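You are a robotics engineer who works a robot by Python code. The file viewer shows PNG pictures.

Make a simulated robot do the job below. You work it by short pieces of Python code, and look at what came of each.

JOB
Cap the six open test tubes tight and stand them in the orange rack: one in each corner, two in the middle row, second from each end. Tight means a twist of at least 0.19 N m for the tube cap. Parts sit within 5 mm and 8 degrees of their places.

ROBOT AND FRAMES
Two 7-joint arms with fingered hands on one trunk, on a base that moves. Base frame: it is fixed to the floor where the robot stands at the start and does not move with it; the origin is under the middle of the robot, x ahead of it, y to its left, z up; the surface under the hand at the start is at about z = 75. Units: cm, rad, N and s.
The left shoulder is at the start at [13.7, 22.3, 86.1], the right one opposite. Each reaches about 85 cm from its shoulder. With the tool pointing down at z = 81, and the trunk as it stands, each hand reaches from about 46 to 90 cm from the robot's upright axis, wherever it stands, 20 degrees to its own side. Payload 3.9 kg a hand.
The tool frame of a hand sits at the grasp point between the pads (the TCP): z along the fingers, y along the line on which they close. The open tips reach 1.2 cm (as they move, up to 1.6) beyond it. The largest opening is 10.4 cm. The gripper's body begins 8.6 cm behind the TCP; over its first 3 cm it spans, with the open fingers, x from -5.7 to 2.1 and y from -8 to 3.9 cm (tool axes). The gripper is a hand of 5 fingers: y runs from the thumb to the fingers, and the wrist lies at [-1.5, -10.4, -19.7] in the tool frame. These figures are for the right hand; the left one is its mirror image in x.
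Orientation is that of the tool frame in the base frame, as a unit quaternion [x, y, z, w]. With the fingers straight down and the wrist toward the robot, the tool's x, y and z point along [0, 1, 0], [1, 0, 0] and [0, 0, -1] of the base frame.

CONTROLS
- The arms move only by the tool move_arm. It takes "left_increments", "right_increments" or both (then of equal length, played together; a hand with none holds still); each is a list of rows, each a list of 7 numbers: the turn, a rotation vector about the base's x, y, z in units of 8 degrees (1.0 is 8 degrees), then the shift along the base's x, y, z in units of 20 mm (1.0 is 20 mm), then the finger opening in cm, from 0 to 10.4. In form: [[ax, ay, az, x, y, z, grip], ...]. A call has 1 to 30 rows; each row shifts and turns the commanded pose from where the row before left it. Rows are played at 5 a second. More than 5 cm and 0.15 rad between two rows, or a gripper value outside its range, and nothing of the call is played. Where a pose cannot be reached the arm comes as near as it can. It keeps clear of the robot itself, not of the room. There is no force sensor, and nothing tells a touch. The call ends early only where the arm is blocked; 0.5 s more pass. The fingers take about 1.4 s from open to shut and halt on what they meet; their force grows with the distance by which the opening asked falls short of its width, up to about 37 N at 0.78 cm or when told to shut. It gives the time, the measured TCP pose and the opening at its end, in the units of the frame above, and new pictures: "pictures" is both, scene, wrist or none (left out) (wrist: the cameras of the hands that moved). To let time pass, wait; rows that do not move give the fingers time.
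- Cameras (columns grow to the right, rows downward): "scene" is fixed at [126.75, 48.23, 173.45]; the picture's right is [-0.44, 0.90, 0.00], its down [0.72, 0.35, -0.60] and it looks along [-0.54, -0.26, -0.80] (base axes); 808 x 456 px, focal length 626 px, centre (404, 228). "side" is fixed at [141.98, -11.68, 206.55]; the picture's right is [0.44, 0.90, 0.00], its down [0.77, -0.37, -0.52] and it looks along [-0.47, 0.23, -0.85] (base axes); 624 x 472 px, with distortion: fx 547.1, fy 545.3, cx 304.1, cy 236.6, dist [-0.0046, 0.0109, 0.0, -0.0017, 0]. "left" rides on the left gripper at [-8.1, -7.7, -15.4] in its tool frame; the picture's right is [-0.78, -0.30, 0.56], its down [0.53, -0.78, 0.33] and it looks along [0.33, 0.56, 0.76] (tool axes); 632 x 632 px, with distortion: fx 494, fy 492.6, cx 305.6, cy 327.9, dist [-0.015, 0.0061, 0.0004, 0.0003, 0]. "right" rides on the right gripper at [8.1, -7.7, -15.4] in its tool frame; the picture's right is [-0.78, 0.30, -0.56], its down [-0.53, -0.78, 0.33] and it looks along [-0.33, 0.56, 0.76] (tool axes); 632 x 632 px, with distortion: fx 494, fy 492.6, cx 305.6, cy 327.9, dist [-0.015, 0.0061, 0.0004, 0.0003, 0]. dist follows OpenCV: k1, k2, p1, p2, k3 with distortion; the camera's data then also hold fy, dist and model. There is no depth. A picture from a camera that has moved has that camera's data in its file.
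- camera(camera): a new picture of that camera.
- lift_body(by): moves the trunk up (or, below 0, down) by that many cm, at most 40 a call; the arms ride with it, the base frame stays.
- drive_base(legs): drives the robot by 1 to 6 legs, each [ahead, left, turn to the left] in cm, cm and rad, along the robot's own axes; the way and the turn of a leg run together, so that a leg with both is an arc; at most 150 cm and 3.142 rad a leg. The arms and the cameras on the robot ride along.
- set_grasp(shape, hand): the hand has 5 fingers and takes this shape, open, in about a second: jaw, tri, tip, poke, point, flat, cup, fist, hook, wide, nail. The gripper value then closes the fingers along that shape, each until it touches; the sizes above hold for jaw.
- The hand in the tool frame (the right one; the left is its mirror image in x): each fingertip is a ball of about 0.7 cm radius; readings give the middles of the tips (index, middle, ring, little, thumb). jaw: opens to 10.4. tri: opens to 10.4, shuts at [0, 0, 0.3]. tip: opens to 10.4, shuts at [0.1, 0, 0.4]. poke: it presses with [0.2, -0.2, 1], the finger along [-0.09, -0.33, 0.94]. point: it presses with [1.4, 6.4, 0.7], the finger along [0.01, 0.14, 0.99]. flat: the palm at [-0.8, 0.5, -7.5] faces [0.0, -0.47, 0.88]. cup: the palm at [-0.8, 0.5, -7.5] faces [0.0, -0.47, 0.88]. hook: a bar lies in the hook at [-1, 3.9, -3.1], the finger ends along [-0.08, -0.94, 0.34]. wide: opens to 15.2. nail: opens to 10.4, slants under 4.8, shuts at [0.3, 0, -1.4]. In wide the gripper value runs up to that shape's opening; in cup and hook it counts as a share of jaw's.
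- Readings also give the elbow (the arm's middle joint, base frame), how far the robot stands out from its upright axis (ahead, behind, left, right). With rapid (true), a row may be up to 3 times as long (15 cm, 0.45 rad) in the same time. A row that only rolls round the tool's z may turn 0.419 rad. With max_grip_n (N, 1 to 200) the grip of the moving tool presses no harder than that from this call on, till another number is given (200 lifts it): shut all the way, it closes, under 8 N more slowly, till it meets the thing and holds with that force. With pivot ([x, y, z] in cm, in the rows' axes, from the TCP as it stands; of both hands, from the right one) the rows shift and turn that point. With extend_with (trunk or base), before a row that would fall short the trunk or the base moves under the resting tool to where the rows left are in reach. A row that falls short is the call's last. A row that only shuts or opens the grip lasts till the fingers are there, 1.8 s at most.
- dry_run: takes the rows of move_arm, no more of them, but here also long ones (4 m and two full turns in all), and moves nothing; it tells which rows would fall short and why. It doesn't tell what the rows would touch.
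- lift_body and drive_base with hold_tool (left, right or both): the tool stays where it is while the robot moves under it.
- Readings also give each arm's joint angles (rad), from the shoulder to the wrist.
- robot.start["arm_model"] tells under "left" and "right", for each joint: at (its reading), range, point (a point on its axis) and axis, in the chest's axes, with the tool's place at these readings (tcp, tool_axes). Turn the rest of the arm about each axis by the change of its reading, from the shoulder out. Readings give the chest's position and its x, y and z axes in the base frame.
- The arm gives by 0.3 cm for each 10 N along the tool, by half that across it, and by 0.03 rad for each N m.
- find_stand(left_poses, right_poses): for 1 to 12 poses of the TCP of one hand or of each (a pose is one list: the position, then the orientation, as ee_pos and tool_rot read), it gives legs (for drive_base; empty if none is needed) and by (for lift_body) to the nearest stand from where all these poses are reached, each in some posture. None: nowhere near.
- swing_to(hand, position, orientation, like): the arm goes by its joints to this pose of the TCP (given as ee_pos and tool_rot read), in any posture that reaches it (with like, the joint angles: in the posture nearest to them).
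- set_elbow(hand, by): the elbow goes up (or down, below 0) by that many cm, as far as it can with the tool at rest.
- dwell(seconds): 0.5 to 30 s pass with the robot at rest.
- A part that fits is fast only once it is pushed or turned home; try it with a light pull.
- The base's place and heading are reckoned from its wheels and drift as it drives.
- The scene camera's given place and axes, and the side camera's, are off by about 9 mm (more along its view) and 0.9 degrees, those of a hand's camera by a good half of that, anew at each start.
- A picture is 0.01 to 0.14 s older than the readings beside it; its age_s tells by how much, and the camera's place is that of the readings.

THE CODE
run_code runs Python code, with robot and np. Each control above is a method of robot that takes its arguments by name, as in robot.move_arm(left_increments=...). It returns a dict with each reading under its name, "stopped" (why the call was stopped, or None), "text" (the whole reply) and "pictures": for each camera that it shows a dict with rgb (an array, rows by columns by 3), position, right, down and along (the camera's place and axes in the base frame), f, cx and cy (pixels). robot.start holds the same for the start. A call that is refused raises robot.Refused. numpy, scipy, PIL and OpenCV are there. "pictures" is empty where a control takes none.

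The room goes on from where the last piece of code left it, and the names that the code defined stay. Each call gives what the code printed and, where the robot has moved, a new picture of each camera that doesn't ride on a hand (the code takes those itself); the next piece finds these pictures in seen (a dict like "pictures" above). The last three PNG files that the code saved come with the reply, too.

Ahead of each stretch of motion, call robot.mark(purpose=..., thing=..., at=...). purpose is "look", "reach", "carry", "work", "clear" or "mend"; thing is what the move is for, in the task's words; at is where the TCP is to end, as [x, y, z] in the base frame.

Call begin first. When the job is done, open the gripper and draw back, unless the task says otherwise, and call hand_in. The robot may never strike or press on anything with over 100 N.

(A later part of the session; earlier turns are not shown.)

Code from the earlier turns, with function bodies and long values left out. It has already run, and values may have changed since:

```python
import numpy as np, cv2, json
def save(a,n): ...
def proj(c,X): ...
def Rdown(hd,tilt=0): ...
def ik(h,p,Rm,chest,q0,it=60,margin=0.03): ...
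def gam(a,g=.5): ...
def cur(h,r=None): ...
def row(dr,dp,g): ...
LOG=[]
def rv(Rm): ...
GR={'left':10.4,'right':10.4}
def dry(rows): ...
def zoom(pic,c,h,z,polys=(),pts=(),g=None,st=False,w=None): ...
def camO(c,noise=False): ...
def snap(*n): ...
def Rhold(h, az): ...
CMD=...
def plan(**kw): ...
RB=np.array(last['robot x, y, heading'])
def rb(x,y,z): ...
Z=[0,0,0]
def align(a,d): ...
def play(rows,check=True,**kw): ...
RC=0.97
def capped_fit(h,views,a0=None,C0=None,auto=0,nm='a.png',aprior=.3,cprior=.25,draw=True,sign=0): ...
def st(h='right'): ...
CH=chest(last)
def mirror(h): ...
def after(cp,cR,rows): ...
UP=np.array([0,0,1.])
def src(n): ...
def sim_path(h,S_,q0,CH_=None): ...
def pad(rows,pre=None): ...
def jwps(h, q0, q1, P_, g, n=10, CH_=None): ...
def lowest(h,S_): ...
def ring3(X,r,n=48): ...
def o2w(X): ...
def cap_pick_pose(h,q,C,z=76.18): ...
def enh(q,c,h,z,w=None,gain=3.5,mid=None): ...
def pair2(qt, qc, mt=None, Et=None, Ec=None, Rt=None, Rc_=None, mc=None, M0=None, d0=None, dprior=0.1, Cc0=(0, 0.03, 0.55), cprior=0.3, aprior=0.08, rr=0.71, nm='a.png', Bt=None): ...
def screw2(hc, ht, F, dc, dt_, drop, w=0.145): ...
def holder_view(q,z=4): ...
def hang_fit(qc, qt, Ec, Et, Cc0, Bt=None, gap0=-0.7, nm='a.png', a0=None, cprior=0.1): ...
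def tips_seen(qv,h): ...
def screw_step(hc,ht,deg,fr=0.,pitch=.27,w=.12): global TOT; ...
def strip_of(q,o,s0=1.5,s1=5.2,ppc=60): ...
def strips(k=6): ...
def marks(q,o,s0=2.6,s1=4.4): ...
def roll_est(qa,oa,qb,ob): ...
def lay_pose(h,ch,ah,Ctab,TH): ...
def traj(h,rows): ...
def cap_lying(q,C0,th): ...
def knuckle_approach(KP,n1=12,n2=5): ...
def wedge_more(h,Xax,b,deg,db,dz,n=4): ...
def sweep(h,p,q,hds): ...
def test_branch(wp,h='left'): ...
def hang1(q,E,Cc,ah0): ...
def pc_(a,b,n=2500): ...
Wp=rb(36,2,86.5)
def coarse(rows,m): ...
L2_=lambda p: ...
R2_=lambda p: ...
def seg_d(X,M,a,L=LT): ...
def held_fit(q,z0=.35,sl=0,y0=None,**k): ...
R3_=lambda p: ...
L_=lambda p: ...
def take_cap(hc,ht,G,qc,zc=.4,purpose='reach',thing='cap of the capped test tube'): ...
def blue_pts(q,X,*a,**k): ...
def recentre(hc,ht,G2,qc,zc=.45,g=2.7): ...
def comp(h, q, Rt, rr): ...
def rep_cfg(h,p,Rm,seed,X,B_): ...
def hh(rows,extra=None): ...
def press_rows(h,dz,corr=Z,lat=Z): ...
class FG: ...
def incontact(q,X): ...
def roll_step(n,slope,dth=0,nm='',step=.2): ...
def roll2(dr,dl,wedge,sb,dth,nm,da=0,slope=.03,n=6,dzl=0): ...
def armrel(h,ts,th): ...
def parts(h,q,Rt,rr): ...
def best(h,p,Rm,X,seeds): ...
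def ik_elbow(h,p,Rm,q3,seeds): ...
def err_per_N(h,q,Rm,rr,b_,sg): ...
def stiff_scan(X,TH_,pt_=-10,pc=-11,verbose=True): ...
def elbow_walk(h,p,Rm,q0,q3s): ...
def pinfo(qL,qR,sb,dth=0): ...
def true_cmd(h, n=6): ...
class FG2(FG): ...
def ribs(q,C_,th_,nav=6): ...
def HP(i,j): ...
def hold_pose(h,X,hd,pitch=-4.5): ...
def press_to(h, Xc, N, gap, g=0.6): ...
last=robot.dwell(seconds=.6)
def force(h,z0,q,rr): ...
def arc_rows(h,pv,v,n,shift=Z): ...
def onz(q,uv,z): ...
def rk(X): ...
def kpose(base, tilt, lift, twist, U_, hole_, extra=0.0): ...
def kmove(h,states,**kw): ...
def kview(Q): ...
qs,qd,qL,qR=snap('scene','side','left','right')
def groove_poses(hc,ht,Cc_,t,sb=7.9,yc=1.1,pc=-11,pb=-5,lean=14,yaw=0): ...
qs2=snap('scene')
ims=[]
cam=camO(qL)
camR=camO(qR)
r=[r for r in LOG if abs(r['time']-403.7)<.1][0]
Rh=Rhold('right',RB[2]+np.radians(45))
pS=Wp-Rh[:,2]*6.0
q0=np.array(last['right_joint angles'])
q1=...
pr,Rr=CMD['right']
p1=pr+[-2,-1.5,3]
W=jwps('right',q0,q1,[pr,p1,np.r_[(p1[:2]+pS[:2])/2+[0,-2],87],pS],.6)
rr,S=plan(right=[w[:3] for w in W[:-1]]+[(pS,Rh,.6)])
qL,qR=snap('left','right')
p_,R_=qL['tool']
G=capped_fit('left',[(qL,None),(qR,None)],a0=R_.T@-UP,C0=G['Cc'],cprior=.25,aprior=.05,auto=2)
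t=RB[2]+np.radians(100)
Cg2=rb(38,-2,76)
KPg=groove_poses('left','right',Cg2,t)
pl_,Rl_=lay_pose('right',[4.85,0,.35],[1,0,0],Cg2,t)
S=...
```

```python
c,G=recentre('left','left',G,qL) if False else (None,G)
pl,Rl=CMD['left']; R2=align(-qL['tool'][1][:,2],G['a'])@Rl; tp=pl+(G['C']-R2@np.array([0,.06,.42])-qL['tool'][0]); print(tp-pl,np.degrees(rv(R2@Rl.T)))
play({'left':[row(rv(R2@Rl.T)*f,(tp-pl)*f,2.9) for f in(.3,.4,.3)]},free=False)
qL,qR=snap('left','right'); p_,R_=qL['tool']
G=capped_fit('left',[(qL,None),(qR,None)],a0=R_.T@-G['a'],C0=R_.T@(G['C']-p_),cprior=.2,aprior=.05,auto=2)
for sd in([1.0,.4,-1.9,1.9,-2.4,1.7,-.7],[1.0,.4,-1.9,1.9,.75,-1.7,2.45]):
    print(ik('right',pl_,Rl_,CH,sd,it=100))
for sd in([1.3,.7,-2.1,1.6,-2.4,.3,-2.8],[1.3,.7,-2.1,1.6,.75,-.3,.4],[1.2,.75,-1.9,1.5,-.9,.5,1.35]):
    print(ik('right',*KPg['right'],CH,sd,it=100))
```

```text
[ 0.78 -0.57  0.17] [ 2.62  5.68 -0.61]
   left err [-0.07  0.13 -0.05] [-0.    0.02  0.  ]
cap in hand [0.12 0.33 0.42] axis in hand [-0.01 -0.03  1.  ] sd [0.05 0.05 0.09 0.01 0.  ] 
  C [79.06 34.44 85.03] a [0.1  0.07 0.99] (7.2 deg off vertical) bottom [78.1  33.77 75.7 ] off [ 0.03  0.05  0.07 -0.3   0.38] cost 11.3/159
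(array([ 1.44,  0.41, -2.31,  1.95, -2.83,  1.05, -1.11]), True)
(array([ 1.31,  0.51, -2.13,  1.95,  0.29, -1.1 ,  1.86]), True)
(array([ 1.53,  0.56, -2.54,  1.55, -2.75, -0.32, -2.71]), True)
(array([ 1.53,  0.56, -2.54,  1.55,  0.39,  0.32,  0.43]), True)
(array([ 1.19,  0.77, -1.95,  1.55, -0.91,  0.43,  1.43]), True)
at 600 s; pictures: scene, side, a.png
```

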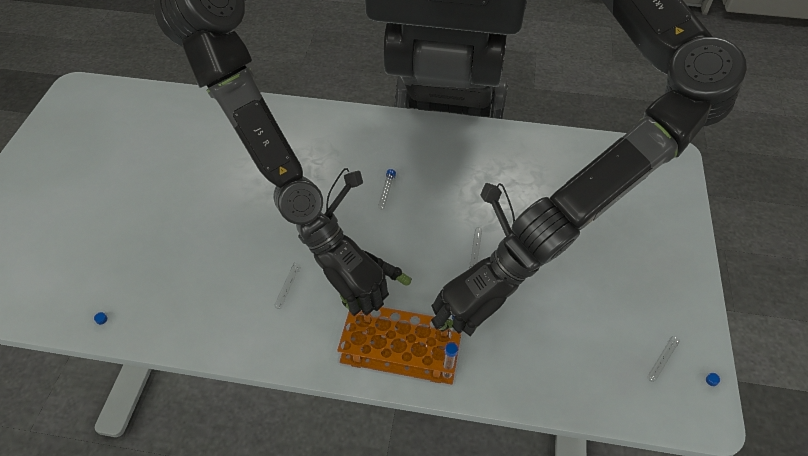

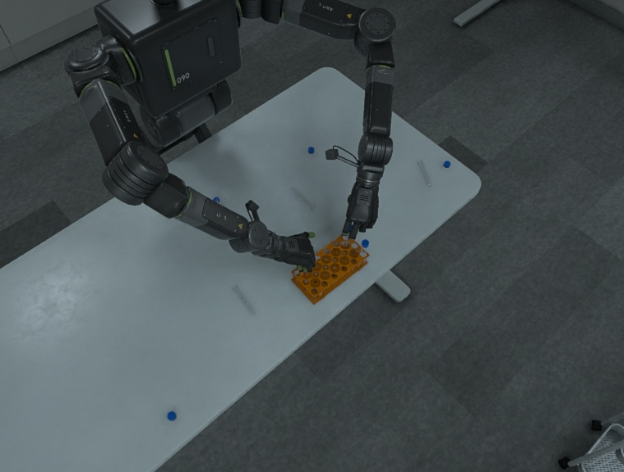

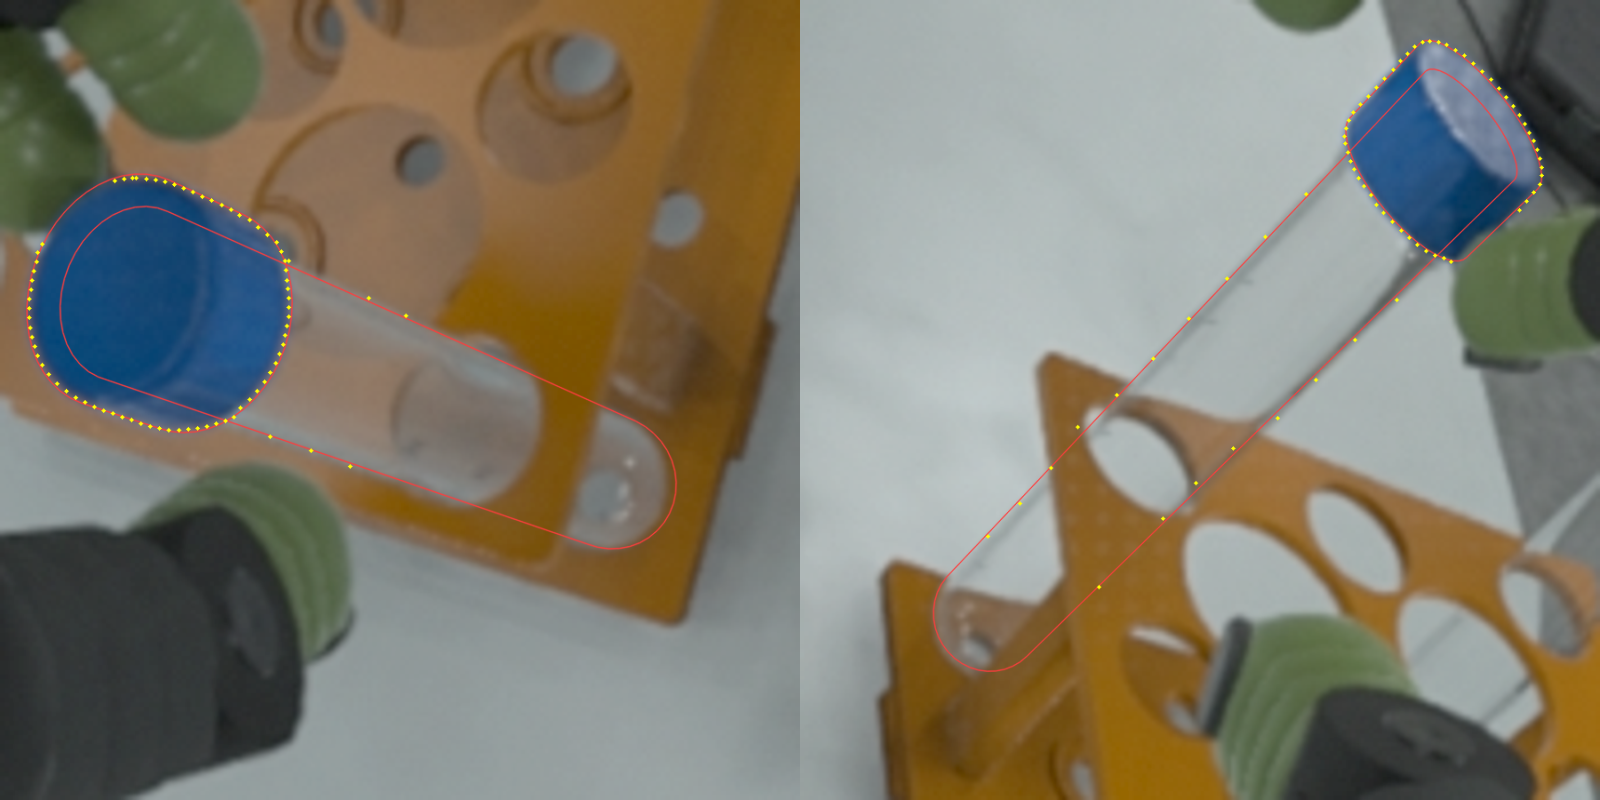

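```python
pl,Rl=CMD['left']; d=qL['tool'][1]@np.array([.12,.2,0])
play({'left':[row(Z,d,2.6),row(Z,Z,0)]},free=False,max_grip_n=15); last=robot.dwell(seconds=.5); st('left')
qL,qR=snap('left','right')
G=capped_fit('left',[(qL,None),(qR,None)],a0=[0,0,1],C0=[0,.1,.42],cprior=.2,aprior=.06,auto=2)
def holder_standby(ht,back=6.0):
    Rh_=Rhold(ht,RB[2]+np.radians(45 if ht=='right' else -45)); return Wp-Rh_[:,2]*back,Rh_
pS,Rh=holder_standby('right'); q0=np.array(last['right_joint angles']); q1,ok=ik('right',pS,Rh,CH,[-.1,.6,-.8,1.84,.8,.2,1.2],it=100); print(q1,ok)
pr,Rr=CMD['right']; p1=pr+[-2,-1.5,3]
W=jwps('right',q0,q1,[pr,p1,np.r_[(p1[:2]+pS[:2])/2+[0,-2],87],pS],.6)
pl,Rl=CMD['left']; RHL=Rdown(RB[2]-np.radians(45)); RHL=align(-RHL@G['ah'],UP*1.)@RHL; pT=Wp+UP*4.85-RHL@G['Cc']
pre=[row(Z,G['a']*z,0) for z in(.4,.9,1.3,1.5,1.6)]; s0=after(pl,Rl,pre)
r2,S2=plan(v=2.0,start={'left':s0},left=[(s0[0]+[-1.5,-1,.8],RHL,0),(pT,RHL,0)])
r1,S1=plan(right=[w[:3] for w in W[:-1]]+[(pS,Rh,.6)])
rows=pad({'left':pre+r2['left'],**r1}); print(len(pre+r2['left']),len(r1['right']),dry(rows),hh(rows,('left',G['Cc'],G['ah'])))
```

```text
left err [-0.07 -0.03 -0.04] [-0.01  0.02  0.  ]
   left w 1.4 I [-0.9, 1.18, 0.39] M [0.89, 1.34, 0.3] T [0.01, -1.51, 0.17]
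cap in hand [0.01 0.1  0.34] axis in hand [-0.01 -0.04  1.  ] sd [0.05 0.05 0.09 0.01 0.01] 
  C [79.03 34.35 85.03] a [0.11 0.07 0.99] (7.5 deg off vertical) bottom [77.98 33.73 75.71] off [ 0.03  0.03  0.   -0.28  0.29] cost 4.0/91
[ 0.02  0.74 -0.88  1.84  0.78  0.31  1.28] True
18 16 every row is in reach [ 7.2  7.7  8.7  9.7 10.8 12.  12.3 12.2 11.9 11.3 10.6  9.7  8.6  7.5  6.5  5.5  4.5  4.   3.8]
at 602 s; pictures: scene, side, a.png
```

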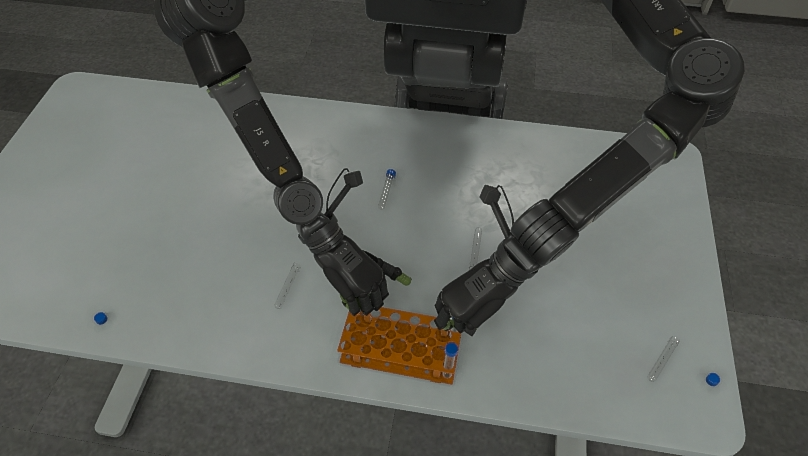

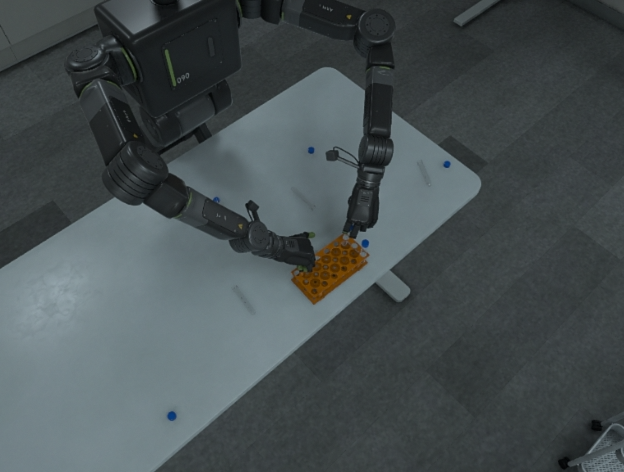

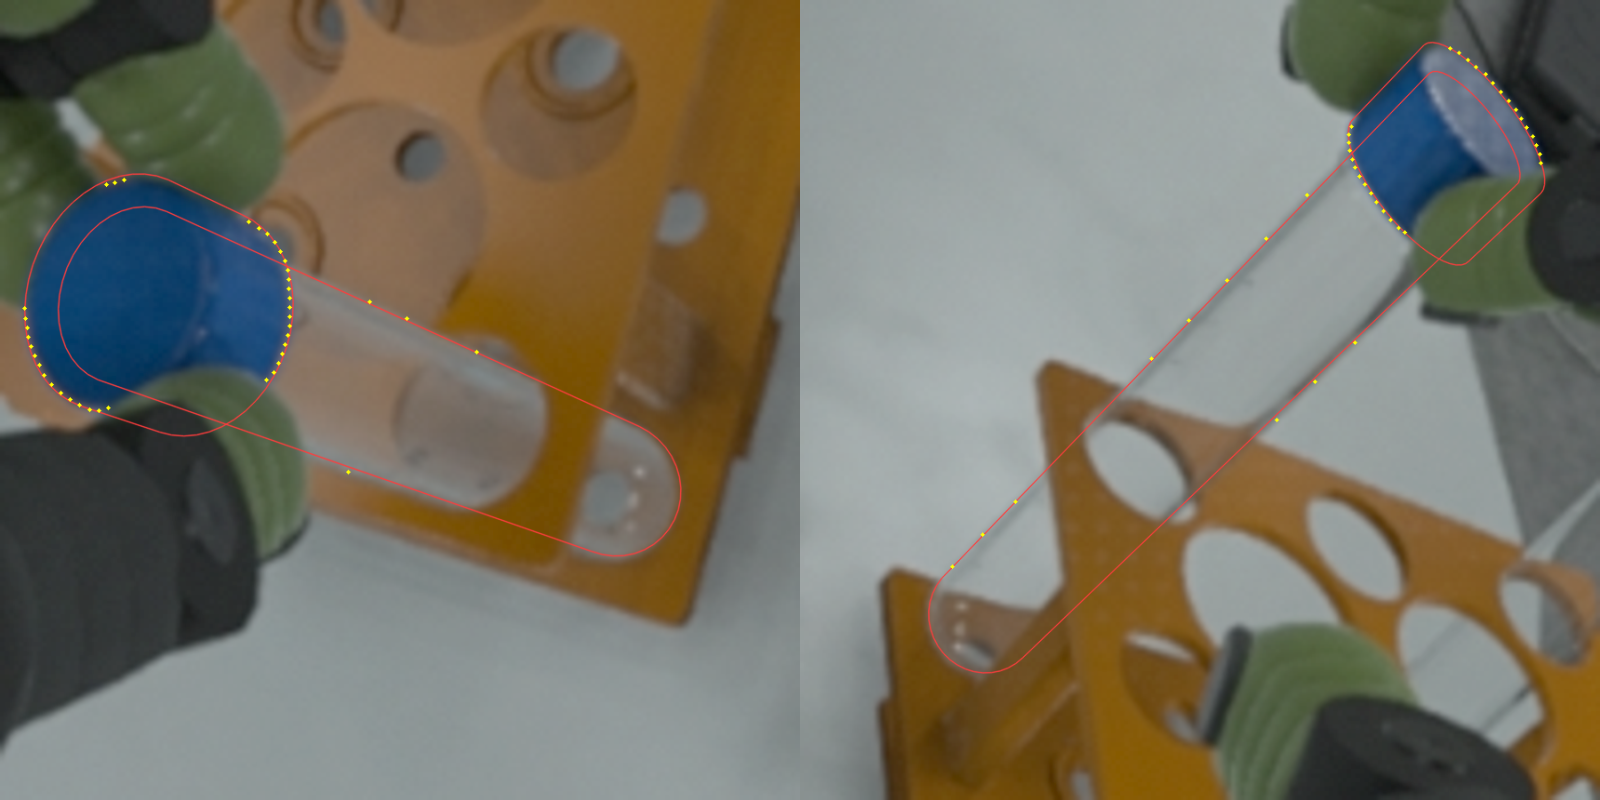

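```python
robot.mark(purpose='mend',thing='second tube (out of the rack to the other hand, to tighten its cap more)',at=[float(v) for v in pT])
play(rows); st('left')
last=robot.set_grasp(shape='tri',hand='right'); GR['right']=10.4
qL,qR=snap('left','right'); print(last['right_joint angles'],last['left_joint angles'])
G=capped_fit('left',[(qL,None),(qR,None)],a0=G['ah'],C0=G['Cc'],cprior=.15,aprior=.05,auto=2)
p_,R_=qR['tool']; print('in the right hand: cap',R_.T@(G['C']-p_-G['off']),'axis',R_.T@G['a'])
```

```text
left err [-0.03 -0.01  0.09] [-0.    0.02 -0.  ]
   right err [ 0.19 -0.15  0.24] [-0.01 -0.    0.01]
   left w 1.2 I [-0.96, 1.02, 0.47] M [0.95, 1.17, 0.27] T [-0.07, -1.32, 0.33]
[0.37, 0.864, -1.354, 1.831, 1.257, 0.56, 0.972] [1.527, 0.62, -1.887, 2.217, 0.7, -0.937, 1.117]
cap in hand [-0.    0.02  0.28] axis in hand [-0.   -0.02  1.  ] sd [0.04 0.04 0.08 0.   0.  ] 
  C [63.78 21.4  91.58] a [-0.  0.  1.] (0.3 deg off vertical) bottom [63.82 21.39 82.18] off [-0.05  0.19  0.09 -0.59 -0.01] cost 16.1/123
in the right hand: cap [ 4.83 -0.13  6.  ] axis [ 1. -0. -0.]
at 608 s; pictures: scene, side, a.png
```

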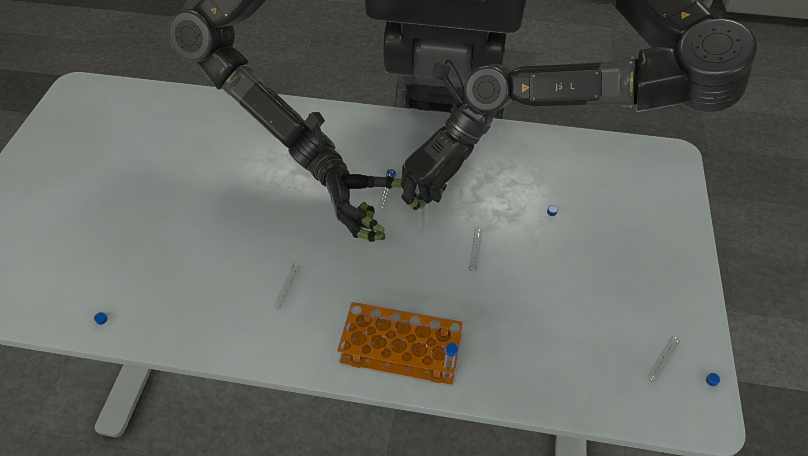

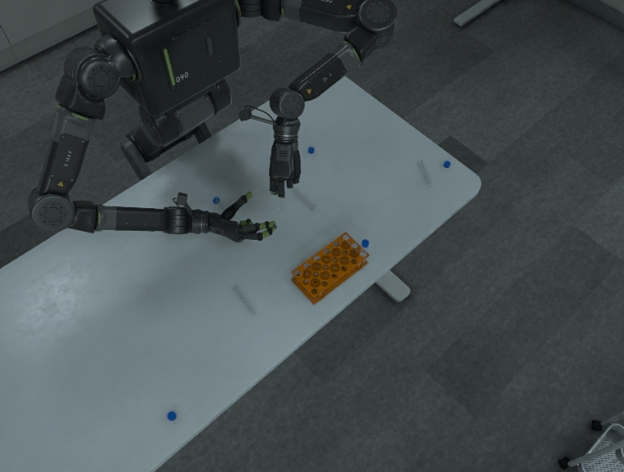

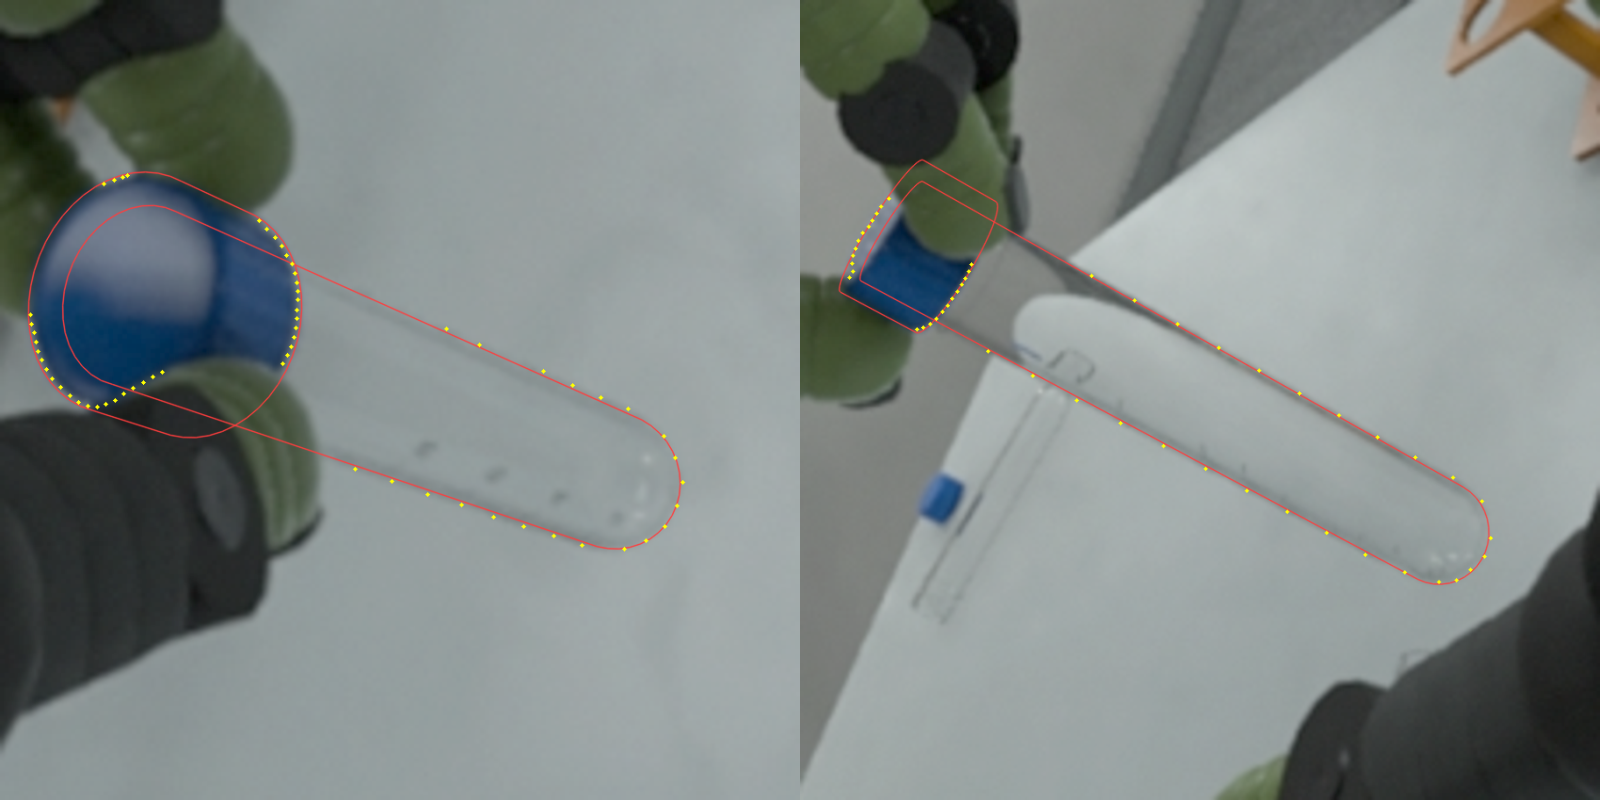

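```python
def take_tube(ht,hc,G,qt,zt=.28,purpose='reach',thing='the capped test tube (take it from the other hand)'):
    sx=mirror(ht)[0]; pr,Rr=CMD[ht]; R2=align(qt['tool'][1][:,0]*sx,G['a'])@Rr; Rq=R2@Rr.T@qt['tool'][1]
    tp=pr+(G['C']-Rq@np.array([4.85*sx,-.1,zt])-(qt['tool'][0]+G['off'])); d=tp-pr; v=rv(R2@Rr.T); g0=GR[ht]
    robot.mark(purpose=purpose,thing=thing,at=[float(x) for x in tp])
    fs=(.14,.24,.24,.19,.12,.07); gs=np.maximum(3.0,g0-1.5*np.arange(1,7))
    play({ht:[row(v*f,d*f,g) for f,g in zip(fs,gs)]},free=False)
    qc,qt=snap(hc,ht); G2=capped_fit(hc,[(qc,None),(qt,None)],a0=G['ah'],C0=G['Cc'],cprior=.1,aprior=.03,auto=2)
    p_,R_=qt['tool']; c=R_.T@(G2['C']-p_-G2['off']); a=R_.T@G2['a']; m=c-a*c[0]/a[0]; print('tube at the pads',m,'cap',c,'axis',a); st(ht); return m,G2
m,G=take_tube('right','left',G,qR,purpose='mend')
```

```text
right err [-0.05  0.02 -0.04] [-0.01  0.    0.01]
cap in hand [0.   0.01 0.3 ] axis in hand [ 0.04 -0.03  1.  ] sd [0.04 0.04 0.07 0.01 0.01] 
  C [63.76 21.44 91.58] a [-0.02 -0.03  1.  ] (2.1 deg off vertical) bottom [63.93 21.73 82.18] off [ 0.03  0.14  0.22 -0.55 -0.09] cost 20.7/101
tube at the pads [0.   0.01 0.45] cap [ 4.85 -0.08  0.28] axis [ 1.   -0.02 -0.04]
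   right w 2.96 I [0.77, 1.85, 0.46] M [-0.88, 1.77, 0.36] T [0.14, -1.92, 0.24]
at 610 s; pictures: scene, side, a.png
```

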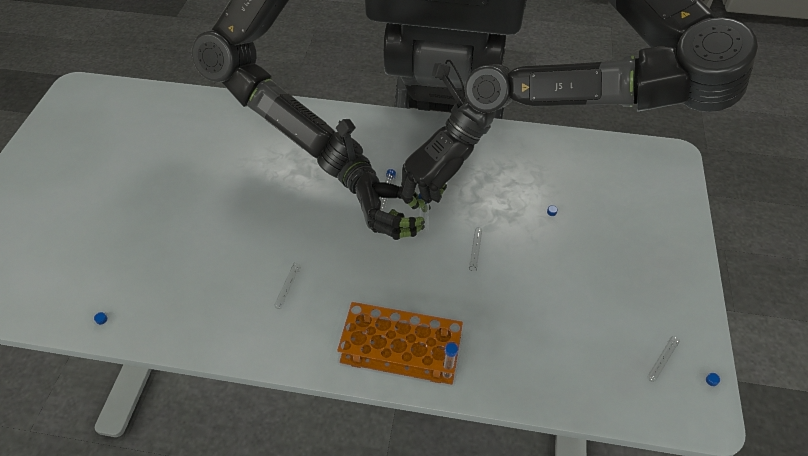

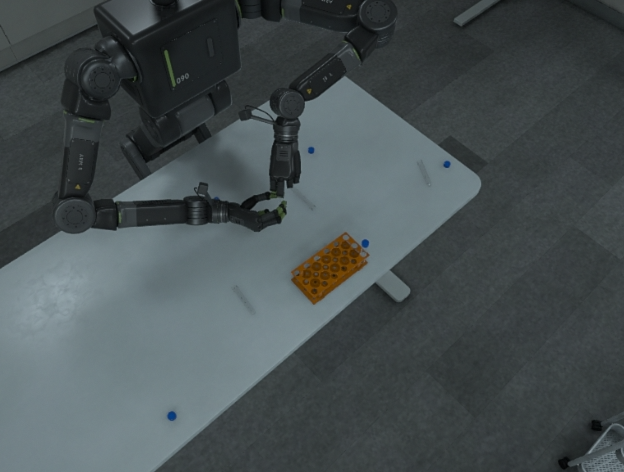

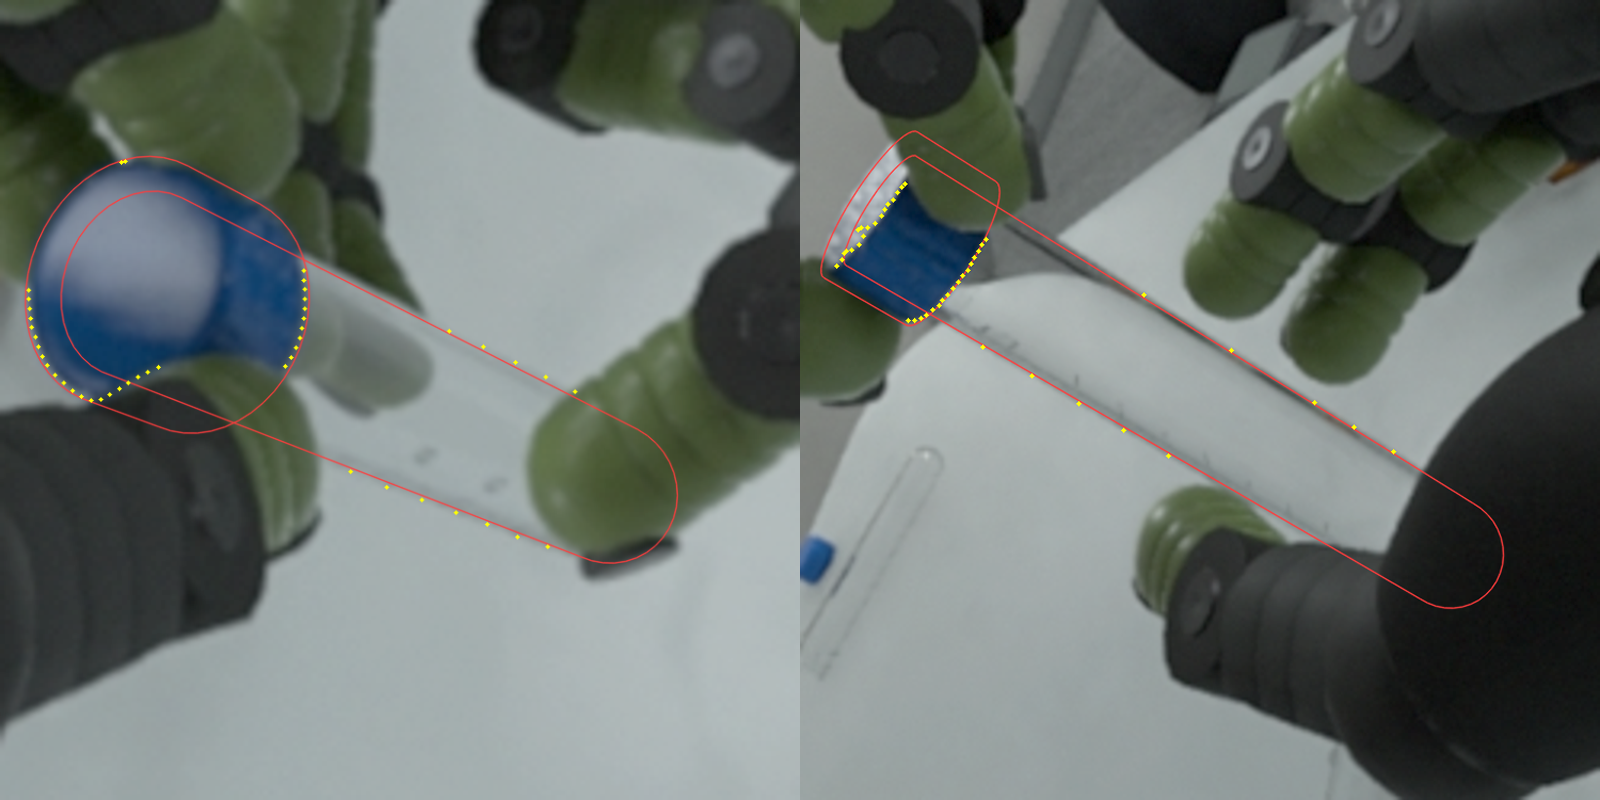

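```python
play({'right':[row(Z,qR['tool'][1][:,2]*.06,2.4),row(Z,Z,0)]},free=False,max_grip_n=8); last=robot.dwell(seconds=.6); st('right'); st('left')
qL,qR=snap('left','right')
GT=capped_fit('right',[(qR,None),(qL,None)],a0=[-1,0,0],C0=[4.85,-.15,.25],cprior=.25,aprior=.03,auto=2)
def at_pads(G_): return G_['Cc']-G_['ah']*G_['Cc'][0]/G_['ah'][0]
print(at_pads(GT)); o=held_fit(qR); print(o and (o['z'],o['sl'],o['y0']))
```

```text
right err [ 0.04  0.04 -0.09] [-0.01  0.    0.01]
   right w 1.03 I [0.84, 1.13, 0.35] M [-0.85, 1.06, 0.41] T [0.04, -1.52, 0.3]
   left w 1.23 I [-0.96, 1.02, 0.47] M [0.78, 1.21, 0.36] T [0.02, -1.45, 0.24]
cap in hand [ 4.88 -0.05  0.3 ] axis in hand [-1.   -0.01  0.02] sd [0.04 0.05 0.1  0.   0.01] 
  C [63.81 21.39 91.36] a [ 0.01 -0.01  1.  ] (0.7 deg off vertical) bottom [63.71 21.47 81.96] off [-0.09 -0.05 -0.02 -0.16 -0.25] cost 13.9/94
[ 0.   -0.1   0.38]
(np.float64(0.05735929631408457), np.float64(-0.021928912531786113), np.float64(-0.21250000000000002))
at 612 s; pictures: scene, side, a.png
```

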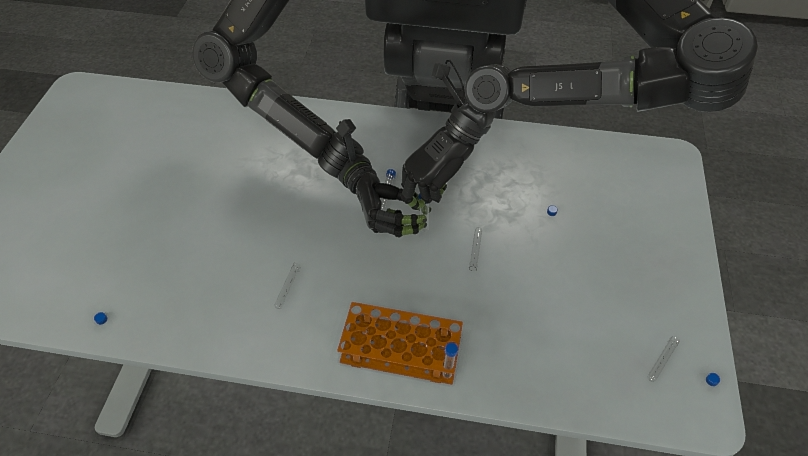

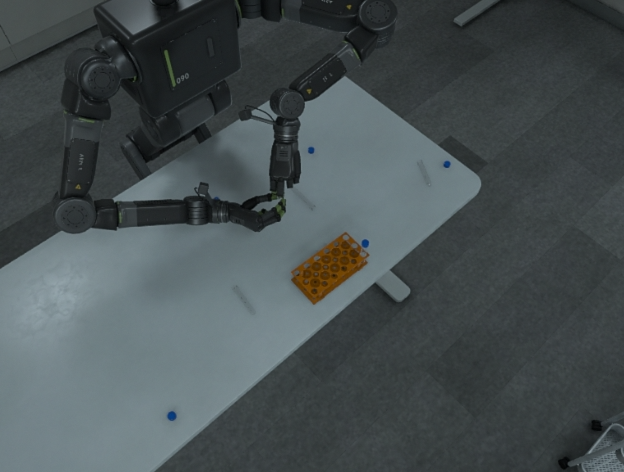

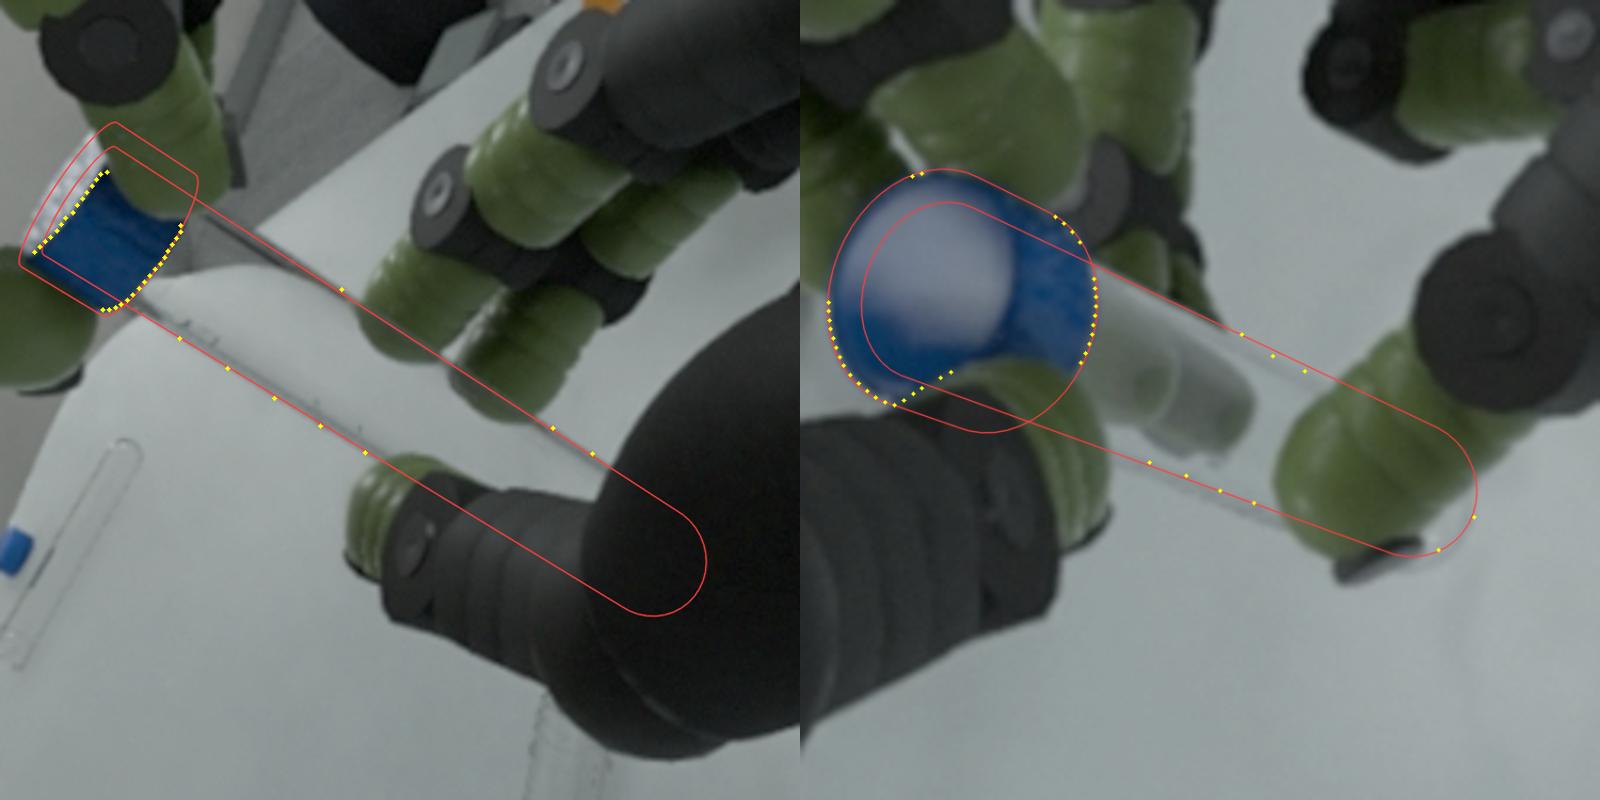

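```python
robot.mark(purpose='clear',thing='let go of the cap',at=[float(v) for v in CMD['left'][0]+UP*3.6])
play({'left':[row(Z,Z,3.3)]},free=False)
play({'left':[row(Z,UP*z,3.3) for z in(.7,1.3,1.6)]}); st('right')
qL,qR=snap('left','right')
GT=capped_fit('right',[(qR,None),(qL,None)],a0=GT['ah'],C0=GT['Cc'],cprior=.2,aprior=.03,auto=2); print(at_pads(GT))
THG=RB[2]+np.radians(100); XG=rb(38,-2,76)
def lay_rows(ht,hc,GT,X,TH,seed,pc_,Rc_,gc=3.3):
    pl_,Rl_=lay_pose(ht,GT['Cc'],-GT['ah'],X,TH); p,Rm=CMD[ht]; q0=np.array(last[ht+'_joint angles'])
    q1,ok=ik(ht,pl_+UP*3,Rl_,CH,seed,it=100); print(np.round(q1,2),ok)
    W=jwps(ht,q0,q1,[p,np.r_[(p[:2]+pl_[:2])/2,84.5],pl_+UP*3],0)
    r1,S1=plan(v=2.6,w=.12,**{ht:[w[:3] for w in W[:-1]]+[(pl_+UP*3,Rl_,0),(pl_+UP*.7,Rl_,0)]})
    r2,S2=plan(**{hc:[(pc_,Rc_,gc)]})
    rows=pad({**r1,**r2},{ht:2}); low=[min((p_+R_@GT['Cc'])[2]-RC,(p_+R_@GT['Bh'])[2]-.75) for p_,R_ in traj(ht,rows)]
    print(len(r1[ht]),len(r2[hc]),dry(rows),hh(rows),'tube low',np.round(low[-8:],1),'hand low',lowest(ht,S1[ht][:-3])); return rows,pl_,Rl_
KPg=groove_poses('left','right',XG,THG)
rows,pl_,Rl_=lay_rows('right','left',GT,XG,THG,[1.2,.55,-2.,1.95,.3,-1.1,1.9],rb(36,13,88),Rdown(THG-np.pi/2))
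```

```text
left err [-0.06  0.08  0.04] [-0.    0.01 -0.  ]
   left err [-0.11  0.14 -0.03] [-0.    0.01 -0.  ]
   right w 0.98 I [1.01, 1.11, 0.35] M [-0.85, 1.06, 0.41] T [0.04, -1.52, 0.3]
cap in hand [ 4.94 -0.2   0.08] axis in hand [-1.    0.02  0.06] sd [0.02 0.05 0.1  0.   0.01] 
  C [63.68 21.15 91.41] a [-0.01 -0.05  1.  ] (3.1 deg off vertical) bottom [63.77 21.66 82.02] off [ 0.06 -0.07 -0.06  0.24 -0.01] cost 14.3/175
[ 0.   -0.12  0.37]
[ 1.32  0.52 -2.04  2.01  0.37 -1.23  1.76] True
18 9 every row is in reach [ 6.   5.5  4.6  4.1  4.6  5.7  7.3  9.2 10.8 11.1 10.1  8.9  7.6  6.2  4.9  3.7  3.   2.9  3.8  5.6  6.5] tube low [79.  78.8 78.7 78.5 78.4 78.  76.6 75.8] hand low 78.75354017793187
at 615 s; pictures: scene, side, a.png
```

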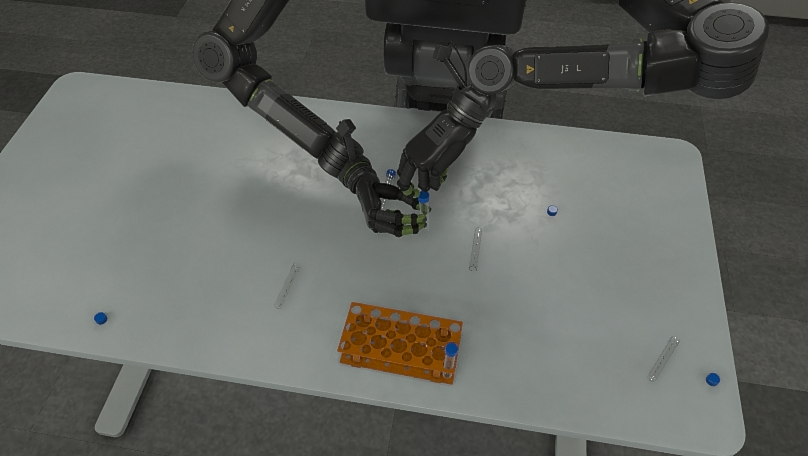

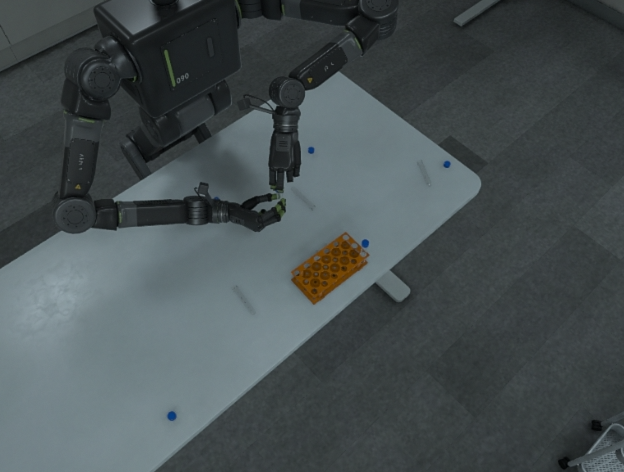

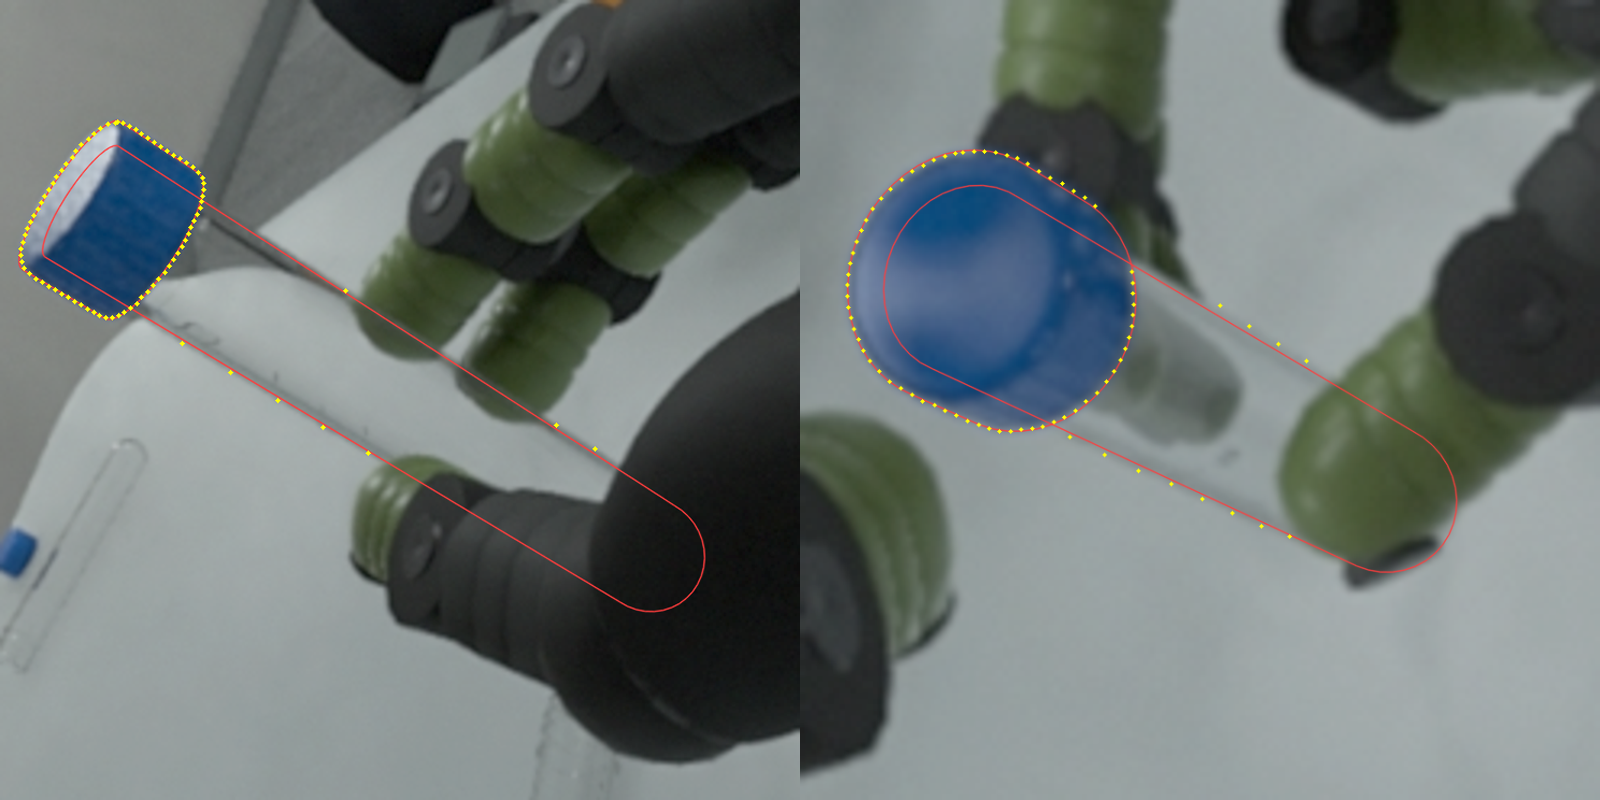

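```python
rows,pl_,Rl_=lay_rows('right','left',GT,XG,THG,[1.2,.55,-2.,1.95,.3,-1.1,1.9],rb(37,14.5,87),Rdown(THG-np.pi/2))
robot.mark(purpose='carry',thing='second tube (lay it on the table to tighten its cap)',at=[float(v) for v in pl_])
play(rows); st('right'); qL,qR=snap('left','right'); print(last['right_joint angles'],last['left_joint angles'])
GT=capped_fit('right',[(qR,None),(qL,None)],a0=GT['ah'],C0=GT['Cc'],cprior=.2,aprior=.03,auto=2); print(at_pads(GT))
save(np.hstack([gam(qL['rgb'],.7),gam(qR['rgb'],.7)]),'b.png')
```

```text
[ 1.32  0.52 -2.04  2.01  0.37 -1.23  1.76] True
18 9 every row is in reach [ 6.   5.4  4.4  4.   4.7  6.2  8.1 10.3 12.  12.3 11.2 10.   8.6  7.2  5.8  4.5  3.5  3.1  3.7  5.3  6.1] tube low [79.  78.8 78.7 78.5 78.4 78.  76.6 75.8] hand low 78.75354017793187
   right err [-0.04 -0.04 -0.03] [-0.  0. -0.]
   left err [-0.13 -0.07  0.08] [-0.01 -0.    0.  ]
   right w 0.96 I [1.01, 1.11, 0.35] M [-0.85, 1.06, 0.41] T [0.09, -1.55, 0.35]
[0.723, 0.581, -1.417, 1.951, 0.161, -1.325, 1.271] [1.335, 0.744, -1.874, 2.279, 0.48, -1.515, 1.88]
cap in hand [ 5.02 -0.23  0.04] axis in hand [-1.   -0.    0.04] sd [0.03 0.07 0.14 0.01 0.01] 
  C [66.76 18.03 76.83] a [-0.4   0.92  0.01] (89.6 deg off vertical) bottom [70.52  9.42 76.76] off [ 0.    0.    0.   -0.13  0.  ] cost 4.8/95
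[ 0.   -0.24  0.24]
at 620 s; pictures: scene, side, a.png, b.png
```

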